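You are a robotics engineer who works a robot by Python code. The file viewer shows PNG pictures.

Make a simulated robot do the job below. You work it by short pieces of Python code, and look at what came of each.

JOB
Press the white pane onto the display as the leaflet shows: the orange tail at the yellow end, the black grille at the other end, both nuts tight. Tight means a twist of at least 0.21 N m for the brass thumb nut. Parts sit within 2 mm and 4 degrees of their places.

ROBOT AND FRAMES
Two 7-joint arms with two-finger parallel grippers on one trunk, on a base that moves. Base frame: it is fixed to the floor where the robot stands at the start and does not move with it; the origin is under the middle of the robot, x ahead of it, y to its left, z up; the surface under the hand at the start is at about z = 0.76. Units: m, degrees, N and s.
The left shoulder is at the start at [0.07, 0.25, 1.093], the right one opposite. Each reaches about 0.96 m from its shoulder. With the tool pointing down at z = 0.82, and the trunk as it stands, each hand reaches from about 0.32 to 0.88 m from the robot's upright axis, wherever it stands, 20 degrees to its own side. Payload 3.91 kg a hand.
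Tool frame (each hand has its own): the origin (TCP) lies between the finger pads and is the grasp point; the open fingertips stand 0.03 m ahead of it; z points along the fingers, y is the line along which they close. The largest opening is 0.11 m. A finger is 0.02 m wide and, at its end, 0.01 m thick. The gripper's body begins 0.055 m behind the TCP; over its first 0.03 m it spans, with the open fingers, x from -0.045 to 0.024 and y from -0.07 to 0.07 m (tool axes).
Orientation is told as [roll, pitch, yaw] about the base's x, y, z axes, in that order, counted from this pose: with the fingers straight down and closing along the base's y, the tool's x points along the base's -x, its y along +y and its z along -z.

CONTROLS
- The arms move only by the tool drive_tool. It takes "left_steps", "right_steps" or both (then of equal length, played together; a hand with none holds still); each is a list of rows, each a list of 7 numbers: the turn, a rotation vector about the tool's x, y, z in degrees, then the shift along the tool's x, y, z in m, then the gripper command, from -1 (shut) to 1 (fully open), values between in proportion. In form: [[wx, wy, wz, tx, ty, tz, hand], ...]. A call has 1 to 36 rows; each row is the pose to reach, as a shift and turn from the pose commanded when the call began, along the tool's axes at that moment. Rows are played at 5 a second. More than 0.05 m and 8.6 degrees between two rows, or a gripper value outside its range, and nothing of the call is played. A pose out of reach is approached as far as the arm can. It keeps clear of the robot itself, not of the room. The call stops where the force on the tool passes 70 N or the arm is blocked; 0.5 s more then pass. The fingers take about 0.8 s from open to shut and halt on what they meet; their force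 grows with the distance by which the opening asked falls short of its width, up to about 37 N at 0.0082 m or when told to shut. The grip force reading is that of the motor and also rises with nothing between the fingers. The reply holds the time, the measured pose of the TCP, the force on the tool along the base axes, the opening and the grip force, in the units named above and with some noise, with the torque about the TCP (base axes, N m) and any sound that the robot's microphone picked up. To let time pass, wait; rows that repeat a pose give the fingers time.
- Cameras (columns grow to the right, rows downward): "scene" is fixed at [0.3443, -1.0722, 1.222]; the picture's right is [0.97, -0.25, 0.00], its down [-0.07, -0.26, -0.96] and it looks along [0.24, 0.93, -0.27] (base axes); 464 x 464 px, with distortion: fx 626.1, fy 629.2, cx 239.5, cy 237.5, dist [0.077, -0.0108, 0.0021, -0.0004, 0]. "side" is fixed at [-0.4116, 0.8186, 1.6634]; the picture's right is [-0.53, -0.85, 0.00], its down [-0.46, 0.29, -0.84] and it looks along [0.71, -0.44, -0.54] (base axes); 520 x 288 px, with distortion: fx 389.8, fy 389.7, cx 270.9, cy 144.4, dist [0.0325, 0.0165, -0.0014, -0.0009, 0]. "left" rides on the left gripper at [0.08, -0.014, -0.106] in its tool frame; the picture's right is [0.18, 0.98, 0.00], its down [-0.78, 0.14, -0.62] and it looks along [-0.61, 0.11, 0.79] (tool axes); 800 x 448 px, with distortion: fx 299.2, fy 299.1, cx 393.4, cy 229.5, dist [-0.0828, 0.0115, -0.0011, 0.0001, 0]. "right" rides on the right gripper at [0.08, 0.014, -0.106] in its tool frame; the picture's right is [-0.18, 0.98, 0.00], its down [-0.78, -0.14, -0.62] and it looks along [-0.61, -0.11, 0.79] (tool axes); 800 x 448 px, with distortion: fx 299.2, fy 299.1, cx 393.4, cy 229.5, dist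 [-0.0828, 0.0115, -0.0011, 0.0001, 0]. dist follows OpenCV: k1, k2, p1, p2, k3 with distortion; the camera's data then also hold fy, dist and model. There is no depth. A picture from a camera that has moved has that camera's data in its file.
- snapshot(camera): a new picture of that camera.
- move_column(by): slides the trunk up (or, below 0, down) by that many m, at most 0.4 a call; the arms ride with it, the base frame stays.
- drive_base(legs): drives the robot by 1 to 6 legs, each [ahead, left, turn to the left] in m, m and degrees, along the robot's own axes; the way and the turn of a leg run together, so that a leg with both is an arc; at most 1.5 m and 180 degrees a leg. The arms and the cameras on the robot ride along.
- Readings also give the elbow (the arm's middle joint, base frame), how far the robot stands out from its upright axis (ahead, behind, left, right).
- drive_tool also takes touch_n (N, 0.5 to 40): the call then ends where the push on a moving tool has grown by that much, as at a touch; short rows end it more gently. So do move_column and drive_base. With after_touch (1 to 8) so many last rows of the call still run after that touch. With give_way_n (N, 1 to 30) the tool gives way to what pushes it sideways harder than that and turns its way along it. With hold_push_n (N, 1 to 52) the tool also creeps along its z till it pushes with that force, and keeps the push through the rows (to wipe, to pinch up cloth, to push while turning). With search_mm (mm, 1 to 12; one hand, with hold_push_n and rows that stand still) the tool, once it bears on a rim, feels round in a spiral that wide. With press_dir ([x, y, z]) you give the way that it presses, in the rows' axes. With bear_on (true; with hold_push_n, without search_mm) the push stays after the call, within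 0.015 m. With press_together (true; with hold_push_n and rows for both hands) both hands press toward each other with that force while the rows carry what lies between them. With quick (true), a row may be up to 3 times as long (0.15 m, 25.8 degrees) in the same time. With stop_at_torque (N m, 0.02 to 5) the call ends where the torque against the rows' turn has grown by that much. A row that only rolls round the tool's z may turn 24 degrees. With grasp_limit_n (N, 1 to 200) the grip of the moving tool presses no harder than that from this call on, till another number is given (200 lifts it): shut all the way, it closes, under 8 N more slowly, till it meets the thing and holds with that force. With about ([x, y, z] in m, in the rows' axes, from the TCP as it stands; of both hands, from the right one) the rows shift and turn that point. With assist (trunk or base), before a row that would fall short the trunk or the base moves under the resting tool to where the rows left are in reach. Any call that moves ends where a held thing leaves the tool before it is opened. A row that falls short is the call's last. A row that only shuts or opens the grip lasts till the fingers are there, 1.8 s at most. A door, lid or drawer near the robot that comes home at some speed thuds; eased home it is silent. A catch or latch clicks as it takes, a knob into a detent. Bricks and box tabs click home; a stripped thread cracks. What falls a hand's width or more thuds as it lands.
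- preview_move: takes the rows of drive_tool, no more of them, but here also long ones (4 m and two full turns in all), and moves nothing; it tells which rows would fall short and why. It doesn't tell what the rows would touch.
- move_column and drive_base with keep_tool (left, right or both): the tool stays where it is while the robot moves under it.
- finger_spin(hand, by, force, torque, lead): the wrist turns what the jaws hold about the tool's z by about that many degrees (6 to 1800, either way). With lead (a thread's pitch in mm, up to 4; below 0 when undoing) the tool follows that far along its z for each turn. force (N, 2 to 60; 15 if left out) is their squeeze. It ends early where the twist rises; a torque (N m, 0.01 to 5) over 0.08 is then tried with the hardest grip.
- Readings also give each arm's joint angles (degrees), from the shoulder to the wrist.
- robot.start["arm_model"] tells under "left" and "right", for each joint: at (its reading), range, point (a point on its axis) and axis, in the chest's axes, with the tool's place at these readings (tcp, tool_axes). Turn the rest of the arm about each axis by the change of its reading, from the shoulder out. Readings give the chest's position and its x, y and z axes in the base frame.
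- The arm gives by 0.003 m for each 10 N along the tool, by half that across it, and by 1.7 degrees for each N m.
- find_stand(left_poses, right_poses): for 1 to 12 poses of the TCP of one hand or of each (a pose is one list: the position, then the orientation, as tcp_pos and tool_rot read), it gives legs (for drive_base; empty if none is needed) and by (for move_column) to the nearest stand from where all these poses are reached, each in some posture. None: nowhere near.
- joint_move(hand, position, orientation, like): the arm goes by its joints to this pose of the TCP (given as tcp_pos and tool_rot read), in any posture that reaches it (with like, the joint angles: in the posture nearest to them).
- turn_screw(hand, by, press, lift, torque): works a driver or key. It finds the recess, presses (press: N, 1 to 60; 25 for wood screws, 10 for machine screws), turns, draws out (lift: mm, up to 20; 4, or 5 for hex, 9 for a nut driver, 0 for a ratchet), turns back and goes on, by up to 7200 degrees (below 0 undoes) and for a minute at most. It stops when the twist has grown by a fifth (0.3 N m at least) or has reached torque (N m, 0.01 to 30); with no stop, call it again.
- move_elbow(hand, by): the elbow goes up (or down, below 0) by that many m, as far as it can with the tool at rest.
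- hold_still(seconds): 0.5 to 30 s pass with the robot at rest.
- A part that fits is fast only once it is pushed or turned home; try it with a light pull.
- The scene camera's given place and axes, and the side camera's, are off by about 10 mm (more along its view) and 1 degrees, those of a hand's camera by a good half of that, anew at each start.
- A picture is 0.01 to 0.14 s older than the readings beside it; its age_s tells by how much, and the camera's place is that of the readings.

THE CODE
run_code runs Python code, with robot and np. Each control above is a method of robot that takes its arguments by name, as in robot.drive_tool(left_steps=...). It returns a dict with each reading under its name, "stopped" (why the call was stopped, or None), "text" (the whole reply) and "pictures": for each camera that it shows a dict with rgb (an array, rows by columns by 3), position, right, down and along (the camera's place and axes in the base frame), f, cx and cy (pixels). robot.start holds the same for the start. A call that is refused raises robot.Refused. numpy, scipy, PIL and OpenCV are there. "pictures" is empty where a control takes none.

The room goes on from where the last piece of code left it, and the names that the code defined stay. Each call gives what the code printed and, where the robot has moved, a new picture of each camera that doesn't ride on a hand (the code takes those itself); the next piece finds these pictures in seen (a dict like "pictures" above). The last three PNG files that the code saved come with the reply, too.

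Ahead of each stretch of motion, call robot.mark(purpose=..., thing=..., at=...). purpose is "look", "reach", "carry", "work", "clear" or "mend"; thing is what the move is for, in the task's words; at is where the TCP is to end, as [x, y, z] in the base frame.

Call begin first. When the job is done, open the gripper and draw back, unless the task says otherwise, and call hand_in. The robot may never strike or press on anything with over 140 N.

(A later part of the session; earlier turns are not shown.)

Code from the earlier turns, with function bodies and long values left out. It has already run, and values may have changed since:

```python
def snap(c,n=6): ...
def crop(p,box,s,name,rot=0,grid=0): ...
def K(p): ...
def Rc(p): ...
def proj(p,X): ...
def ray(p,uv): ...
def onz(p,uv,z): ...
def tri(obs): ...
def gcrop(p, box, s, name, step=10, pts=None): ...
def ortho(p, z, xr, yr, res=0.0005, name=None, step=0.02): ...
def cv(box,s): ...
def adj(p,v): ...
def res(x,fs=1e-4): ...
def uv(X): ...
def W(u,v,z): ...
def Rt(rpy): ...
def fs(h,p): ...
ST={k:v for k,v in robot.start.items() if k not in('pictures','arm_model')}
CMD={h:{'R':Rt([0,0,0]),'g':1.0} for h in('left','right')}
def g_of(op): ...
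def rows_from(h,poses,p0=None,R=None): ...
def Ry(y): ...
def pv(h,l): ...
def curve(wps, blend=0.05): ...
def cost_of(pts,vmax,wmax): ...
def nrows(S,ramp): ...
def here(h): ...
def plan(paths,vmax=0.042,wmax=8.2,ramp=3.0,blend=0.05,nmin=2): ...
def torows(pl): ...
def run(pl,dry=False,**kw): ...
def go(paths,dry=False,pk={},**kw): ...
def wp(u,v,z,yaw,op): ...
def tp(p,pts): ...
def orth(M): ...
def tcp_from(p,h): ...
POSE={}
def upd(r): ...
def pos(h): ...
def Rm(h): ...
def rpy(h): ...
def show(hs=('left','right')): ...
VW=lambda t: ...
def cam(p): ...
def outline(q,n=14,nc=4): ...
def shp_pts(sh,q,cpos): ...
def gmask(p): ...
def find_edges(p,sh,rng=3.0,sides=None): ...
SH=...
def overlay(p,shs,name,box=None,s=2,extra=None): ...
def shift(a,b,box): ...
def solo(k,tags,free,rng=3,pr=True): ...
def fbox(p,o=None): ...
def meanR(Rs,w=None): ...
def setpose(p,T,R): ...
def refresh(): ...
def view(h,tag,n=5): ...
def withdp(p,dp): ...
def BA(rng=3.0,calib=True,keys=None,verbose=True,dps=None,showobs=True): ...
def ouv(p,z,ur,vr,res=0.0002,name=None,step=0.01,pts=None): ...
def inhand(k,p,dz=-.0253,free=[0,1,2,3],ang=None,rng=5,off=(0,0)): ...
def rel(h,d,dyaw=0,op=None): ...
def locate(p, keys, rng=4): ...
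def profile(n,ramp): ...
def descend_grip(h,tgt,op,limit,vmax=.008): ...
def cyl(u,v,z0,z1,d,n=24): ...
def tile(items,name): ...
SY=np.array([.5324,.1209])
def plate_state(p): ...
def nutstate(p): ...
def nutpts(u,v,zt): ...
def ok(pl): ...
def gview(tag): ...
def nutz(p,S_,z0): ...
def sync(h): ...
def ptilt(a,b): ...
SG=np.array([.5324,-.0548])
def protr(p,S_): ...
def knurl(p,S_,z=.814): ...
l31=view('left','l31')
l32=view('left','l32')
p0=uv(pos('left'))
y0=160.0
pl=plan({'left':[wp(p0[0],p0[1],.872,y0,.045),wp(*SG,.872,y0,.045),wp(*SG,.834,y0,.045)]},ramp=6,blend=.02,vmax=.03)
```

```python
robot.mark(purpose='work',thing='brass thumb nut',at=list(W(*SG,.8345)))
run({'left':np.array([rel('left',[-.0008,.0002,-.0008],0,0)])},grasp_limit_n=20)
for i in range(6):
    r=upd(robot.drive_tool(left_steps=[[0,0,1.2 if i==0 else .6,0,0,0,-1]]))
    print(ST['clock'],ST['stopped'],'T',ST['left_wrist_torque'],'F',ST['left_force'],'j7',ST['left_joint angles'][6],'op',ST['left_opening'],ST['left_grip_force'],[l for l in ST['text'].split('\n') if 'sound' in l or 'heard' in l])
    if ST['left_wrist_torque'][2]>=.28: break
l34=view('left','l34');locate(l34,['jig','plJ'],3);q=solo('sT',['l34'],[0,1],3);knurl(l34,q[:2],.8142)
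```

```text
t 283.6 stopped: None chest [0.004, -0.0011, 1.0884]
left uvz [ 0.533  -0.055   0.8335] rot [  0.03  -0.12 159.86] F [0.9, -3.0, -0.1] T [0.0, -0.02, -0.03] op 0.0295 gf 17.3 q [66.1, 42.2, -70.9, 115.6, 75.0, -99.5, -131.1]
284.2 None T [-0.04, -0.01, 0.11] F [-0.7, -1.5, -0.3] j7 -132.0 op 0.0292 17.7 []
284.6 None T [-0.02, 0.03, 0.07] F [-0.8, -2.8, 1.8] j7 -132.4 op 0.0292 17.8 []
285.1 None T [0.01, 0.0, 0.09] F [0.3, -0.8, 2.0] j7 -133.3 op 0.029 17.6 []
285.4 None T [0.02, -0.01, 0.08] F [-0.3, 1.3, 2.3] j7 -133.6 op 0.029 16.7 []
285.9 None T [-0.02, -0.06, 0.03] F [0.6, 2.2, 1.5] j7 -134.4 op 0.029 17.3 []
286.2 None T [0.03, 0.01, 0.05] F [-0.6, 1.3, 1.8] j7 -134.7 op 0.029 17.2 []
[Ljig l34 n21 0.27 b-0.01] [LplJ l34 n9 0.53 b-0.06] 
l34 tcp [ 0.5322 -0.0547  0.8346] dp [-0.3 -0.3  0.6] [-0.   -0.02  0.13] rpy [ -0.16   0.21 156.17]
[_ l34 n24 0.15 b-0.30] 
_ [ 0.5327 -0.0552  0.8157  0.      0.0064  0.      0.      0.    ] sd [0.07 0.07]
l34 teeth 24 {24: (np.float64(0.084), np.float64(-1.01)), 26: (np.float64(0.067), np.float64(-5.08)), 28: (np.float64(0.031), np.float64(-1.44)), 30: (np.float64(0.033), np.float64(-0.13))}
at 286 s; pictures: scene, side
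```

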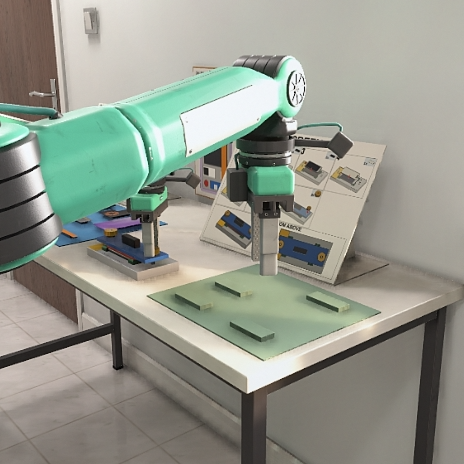

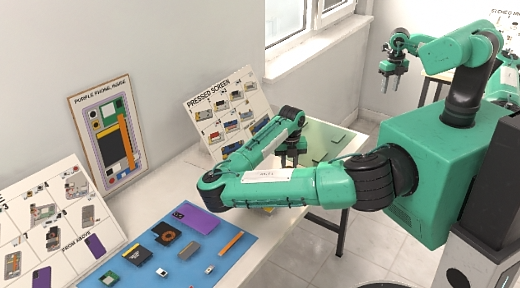

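```python
for i in range(16):
    st=1.5 if ST['left_opening']>.0287 and ST['left_wrist_torque'][2]<.14 else .6
    r=upd(robot.drive_tool(left_steps=[[0,0,st,0,0,0,-1]],grasp_limit_n=24))
    print(ST['clock'],ST['stopped'],'T',ST['left_wrist_torque'],'F',ST['left_force'],'j7',ST['left_joint angles'][6],'op',ST['left_opening'],ST['left_grip_force'],[l for l in ST['text'].split('\n') if 'sound' in l or 'heard' in l])
    if ST['left_wrist_torque'][2]>=.28: break
l35=view('left','l35');locate(l35,['jig','plJ'],3);q=solo('sT',['l35'],[0,1],3);knurl(l35,q[:2],.8142)
tile([(l34,(355,155,455,240),None,7.5),(l35,(355,155,455,240),None,7.5)],'a.png')
```

```text
286.8 None T [0.01, 0.0, -0.01] F [0.6, 1.2, 1.4] j7 -136.2 op 0.0284 21.2 []
287.3 None T [0.05, -0.02, -0.02] F [0.4, 3.8, 2.0] j7 -136.7 op 0.0284 20.8 []
287.7 None T [0.15, -0.05, 0.04] F [0.6, 3.3, 2.8] j7 -137.3 op 0.0284 20.6 []
288.1 None T [0.0, -0.01, 0.2] F [-0.2, 2.2, 3.2] j7 -138.1 op 0.0284 20.5 []
288.4 None T [0.0, -0.01, 0.12] F [-0.2, 0.4, 2.0] j7 -138.2 op 0.0285 20.6 []
288.8 None T [-0.04, 0.01, 0.18] F [-1.4, 1.3, 1.7] j7 -139.1 op 0.0285 20.6 []
289.2 None T [-0.01, -0.01, 0.21] F [0.1, 0.9, 2.8] j7 -139.6 op 0.0287 20.6 []
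289.6 None T [-0.01, -0.02, 0.24] F [1.2, 0.8, 2.1] j7 -140.2 op 0.0287 20.8 []
290.0 None T [0.01, 0.01, 0.3] F [0.9, 1.5, 2.2] j7 -140.7 op 0.0287 21.0 []
[Ljig l35 n21 0.15 b-0.02] [LplJ l35 n10 0.18 b-0.75] 
l35 tcp [ 0.5322 -0.0544  0.8343] dp [ 0.2 -0.2  0.3] [0.01 0.   0.13] rpy [ -0.36   0.12 150.02]
[_ l35 n20 0.18 b-0.31] 
_ [ 0.5331 -0.0552  0.8157  0.      0.0064  0.      0.      0.    ] sd [0.07 0.08]
l35 teeth 24 {24: (np.float64(0.125), np.float64(-1.47)), 26: (np.float64(0.015), np.float64(-2.29)), 28: (np.float64(0.023), np.float64(1.97)), 30: (np.float64(0.025), np.float64(4.04))}
at 290 s; pictures: scene, side, a.png
```

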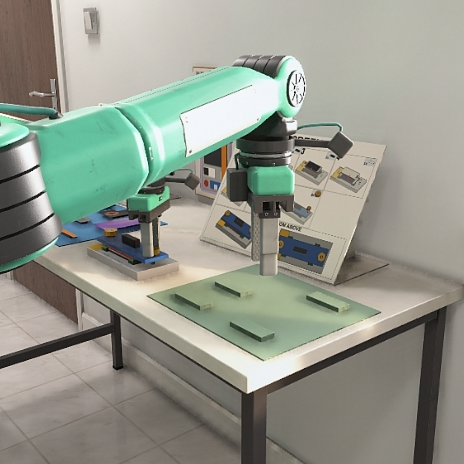

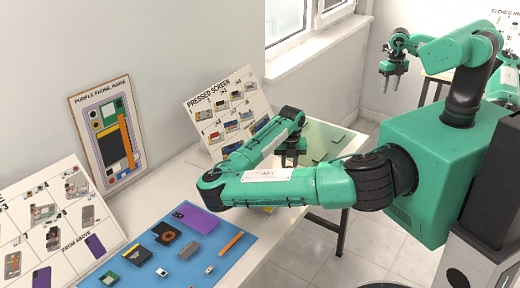

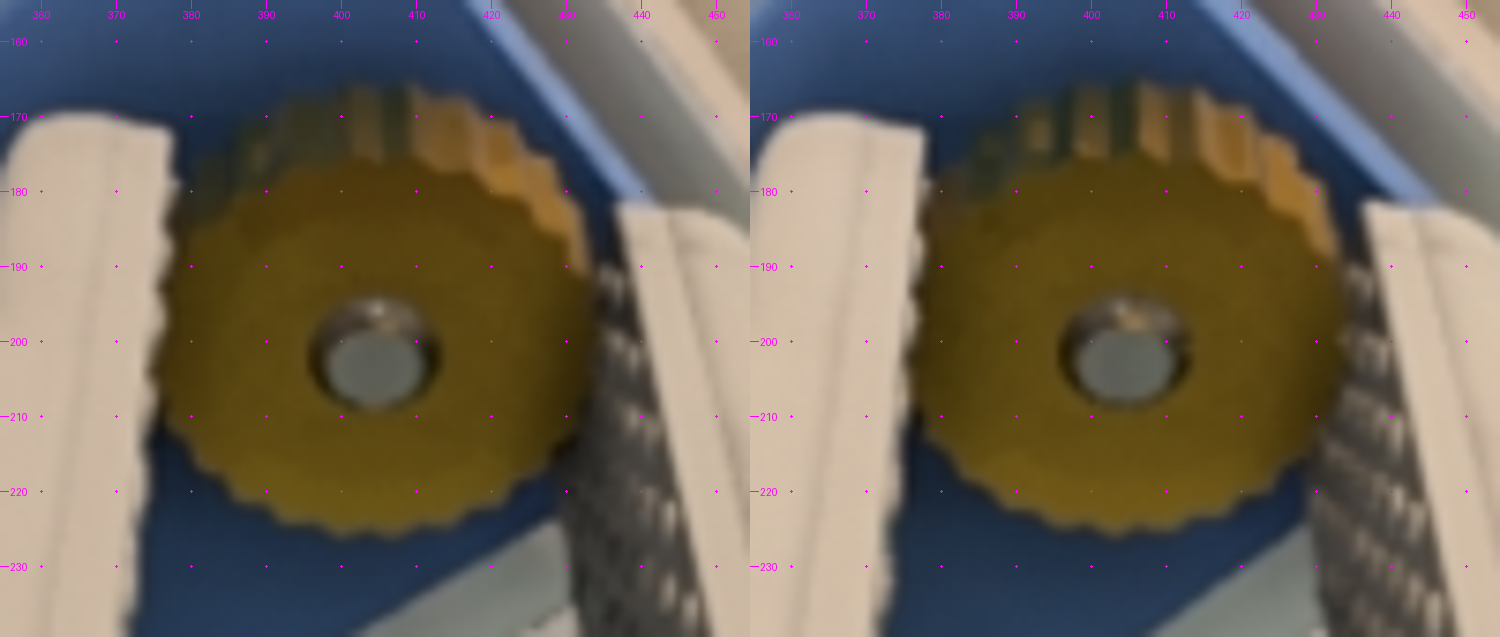

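```python
sync('left');CMD['left']['op']=.045
p0=uv(pos('left'));y0=CMD['left']['yaw']
print(p0,y0,CMD['left'])
pl=plan({'left':[wp(p0[0],p0[1],.91,y0,.05),wp(.55,.25,.97,y0,.06)]},ramp=4,blend=.035)
pl['left']=np.vstack([[rel('left',[0,0,0],0,.045)],pl['left']])
print(np.round(pl['left'],4))
print(ok(pl))
```

```text
[ 0.5322 -0.0544  0.8343] 150.01693580577611 {'R': array([[ 0.8662, -0.4997,  0.0049],
       [-0.4997, -0.8662,  0.0045],
       [ 0.002 , -0.0063, -1.    ]]), 'g': 1.0, 'yaw': np.float64(150.01693580577611), 'op': 0.045}
[[  0.5074   0.1694   0.8343 150.0169   0.045 ]
 [  0.5074   0.1694   0.8434 150.0169   0.0456]
 [  0.5074   0.1694   0.8752 150.0169   0.0477]
 [  0.501    0.1862   0.9108 150.0169   0.0504]
 [  0.4866   0.2238   0.9215 150.0169   0.0519]
 [  0.4719   0.2622   0.9295 150.0169   0.0533]
 [  0.4572   0.3006   0.9376 150.0169   0.0546]
 [  0.4425   0.339    0.9457 150.0169   0.056 ]
 [  0.4278   0.3774   0.9538 150.0169   0.0573]
 [  0.4137   0.4143   0.9616 150.0169   0.0586]
 [  0.4035   0.4409   0.9672 150.0169   0.0595]
 [  0.399    0.4527   0.9697 150.0169   0.0599]
 [  0.3984   0.4542   0.97   150.0169   0.06  ]]
left hand would fall short: row 12, 13 (row 12: joint 7 at its end (1 is at the shoulder); short by 0.014 m and 0.0 degrees; another posture of the arm reaches the last pose; with assist the robot looks for a place from which the rows are in reach)
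False
at 290 s; pictures: scene, side
```

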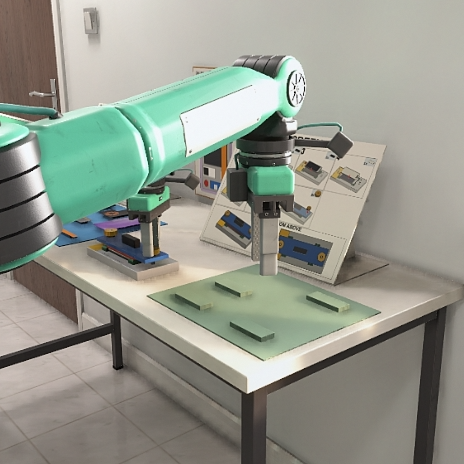

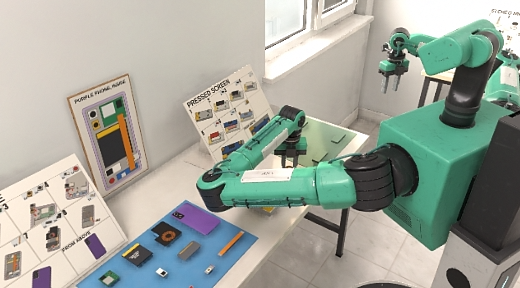

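```python
print(ST.get('left_joints'), [k for k in ST.keys()])
for dy in (25,-25):
    pl=plan({'left':[wp(p0[0],p0[1],.91,y0,.05),wp(.53,.22,.98,y0+dy,.06)]},ramp=4,blend=.035)
    pl['left']=np.vstack([[rel('left',[0,0,0],0,.045)],pl['left']])
    print(dy,ok(pl))
    print(np.round(torows(pl)['left_steps'][:4],4))
```

```text
None ['stopped', 'text', 'clock', 'left_tcp_pos', 'left_tool_rot', 'left_force', 'left_wrist_torque', 'left_opening', 'left_grip_force', 'left_joint angles', 'left_elbow', 'right_tcp_pos', 'right_tool_rot', 'right_force', 'right_wrist_torque', 'right_opening', 'right_grip_force', 'right_joint angles', 'right_elbow', 'trunk travel left (down, up)', 'robot x, y, heading', 'stands out', 'chest position', 'chest axes', "left joints allow a turn about the tool's z of", "right joints allow a turn about the tool's z of", 'left_mean force', 'right_mean force', 'stopped in row 6 (right hand)', 'stopped in row 4 (right hand)', 'stopped in row 5 (right hand)', 'stopped in row 12 (left hand)', 'right hand out of reach, approached as far as the arm can', 'stopped in row 12 (right hand)', 'fingers rolled', 'strokes', 'stopped in row 8 (left hand)', 'stopped in row 3 (left hand)']
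every row is in reach
25 True
[[-0.3612 -0.1155  0.0004  0.      0.      0.     -0.1818]
 [-0.3612 -0.1155  0.0004  0.     -0.0001 -0.0085 -0.1716]
 [-0.3612 -0.1155  0.0004  0.0001 -0.0002 -0.0383 -0.1358]
 [-0.36   -0.1193 -1.181  -0.0104 -0.008  -0.0739 -0.0884]]
left hand would fall short: row 9, 10, 11, 12, 13 (row 9: joint 6, 7 at its end (1 is at the shoulder); short by 0.006 m and 1.0 degrees; another posture of the arm reaches the last pose; with assist the robot looks for a place from which the rows are in reach)
-25 False
[[-0.3612 -0.1155  0.0004  0.      0.      0.     -0.1818]
 [-0.3612 -0.1155  0.0004  0.     -0.0001 -0.0085 -0.1716]
 [-0.3612 -0.1155  0.0004  0.0001 -0.0002 -0.0383 -0.1358]
 [-0.3624 -0.1118  1.1817 -0.0104 -0.008  -0.0739 -0.0884]]
at 290 s; pictures: scene, side
```

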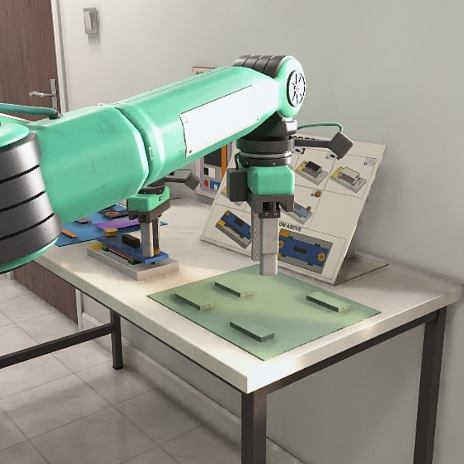

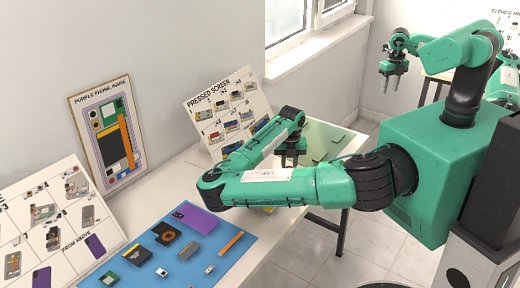

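```python
CMD['left']['R']=Ry(y0)
pl=plan({'left':[wp(p0[0],p0[1],.91,y0,.05),wp(.53,.22,.98,y0+25,.06)]},ramp=4,blend=.035)
pl['left']=np.vstack([[rel('left',[0,0,0],0,.045)],pl['left']])
rw=torows(pl)['left_steps']
print(np.round(rw[:4],4))
if np.abs(np.array(rw[0][:6])).max()<1e-4 and ok(pl):
    robot.mark(purpose='clear',thing='brass thumb nut',at=[float(x) for x in pl['left'][-1,:3]])
    r=run(pl)
    print(r['text'])
tile([(view('scene','sF'),(80,210,190,290),None,10)],'b.png')
from PIL import Image
Image.fromarray(robot.snapshot(camera='left')['pictures']['left']['rgb']).save('c.png')
```

```text
[[ 0.      0.      0.      0.      0.      0.     -0.1818]
 [ 0.      0.      0.      0.      0.     -0.0085 -0.1716]
 [ 0.      0.      0.      0.      0.     -0.0383 -0.1358]
 [ 0.      0.     -1.1813 -0.0106 -0.0075 -0.0739 -0.0884]]
every row is in reach
t 293.1 stopped: None chest [0.0026, 0.0003, 1.0885]
left uvz [0.5313 0.2204 0.9768] rot [  0.18  -0.07 174.39] F [0.2, 0.0, 0.1] T [0.02, 0.0, 0.01] op 0.0587 gf 0.0 q [73.6, 86.9, -58.9, 128.6, 98.8, -101.9, -143.2]
clock: 293.1
left_tcp_pos: [0.3933, 0.4193, 0.9764]
left_tool_rot: [0.2, -0.1, 174.3]
left_force: [0.2, 0.0, 0.1]
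left_wrist_torque: [0.02, 0.0, 0.01]
left_opening: 0.0587
left_grip_force: 0.0
left_joint angles: [73.6, 86.9, -58.9, 128.6, 98.8, -101.9, -143.2]
left_elbow: [0.1115, 0.6496, 1.0875]
right_tcp_pos: [0.5798, -0.368, 0.9819]
right_tool_rot: [0.1, 0.1, 173.7]
right_force: [0.0, -0.2, -0.4]
right_wrist_torque: [-0.01, 0.0, 0.0]
right_opening: 0.0446
right_grip_force: 0.0
right_joint angles: [95.5, 60.3, -84.7, 100.0, -85.7, 99.3, 46.4]
right_elbow: [0.2839, -0.5853, 1.1103]
left joints allow a turn about the tool's z of: [20.0, -310.0]
trunk travel left (down, up): [-0.524, 0.416]
robot x, y, heading: [0.0007, -0.0025, 0.1]
stands out: [0.685, 0.29, 0.723, 0.663]
chest position: [0.0026, 0.0003, 1.0885]
chest axes: [[1.0, 0.0, -0.0029], [0.0, 1.0, -0.0003], [0.0029, 0.0003, 1.0]]
at 293 s; pictures: scene, side, b.png, c.png
```

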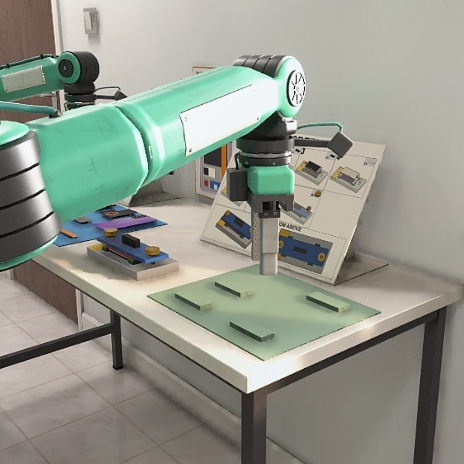

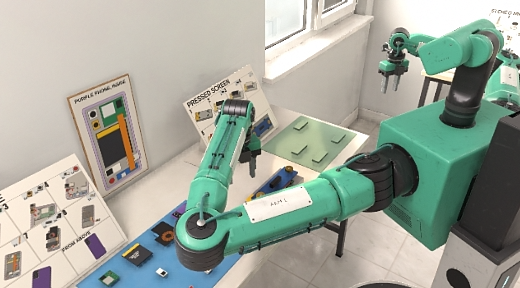

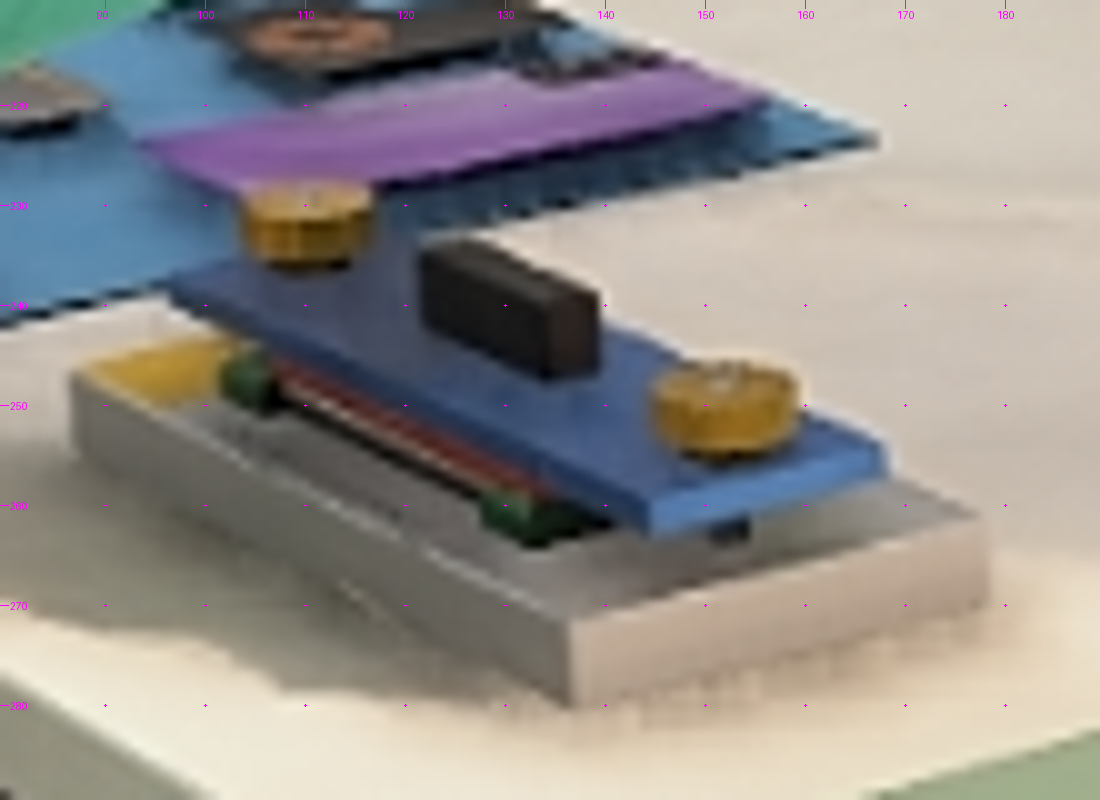

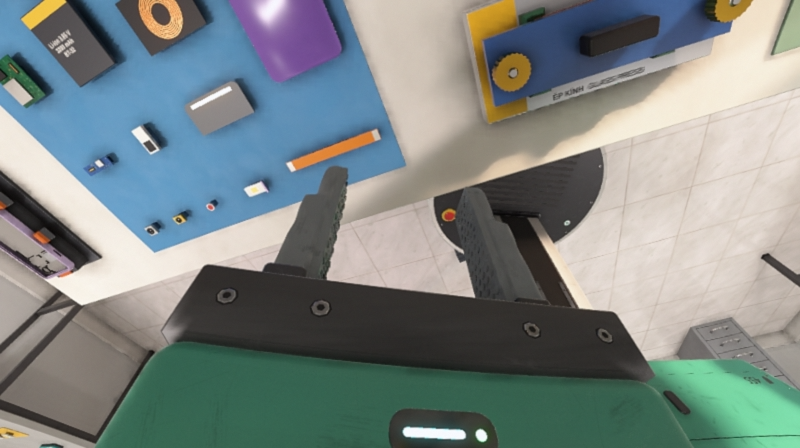

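Request:
hand_in()

```text
Handed in.
```

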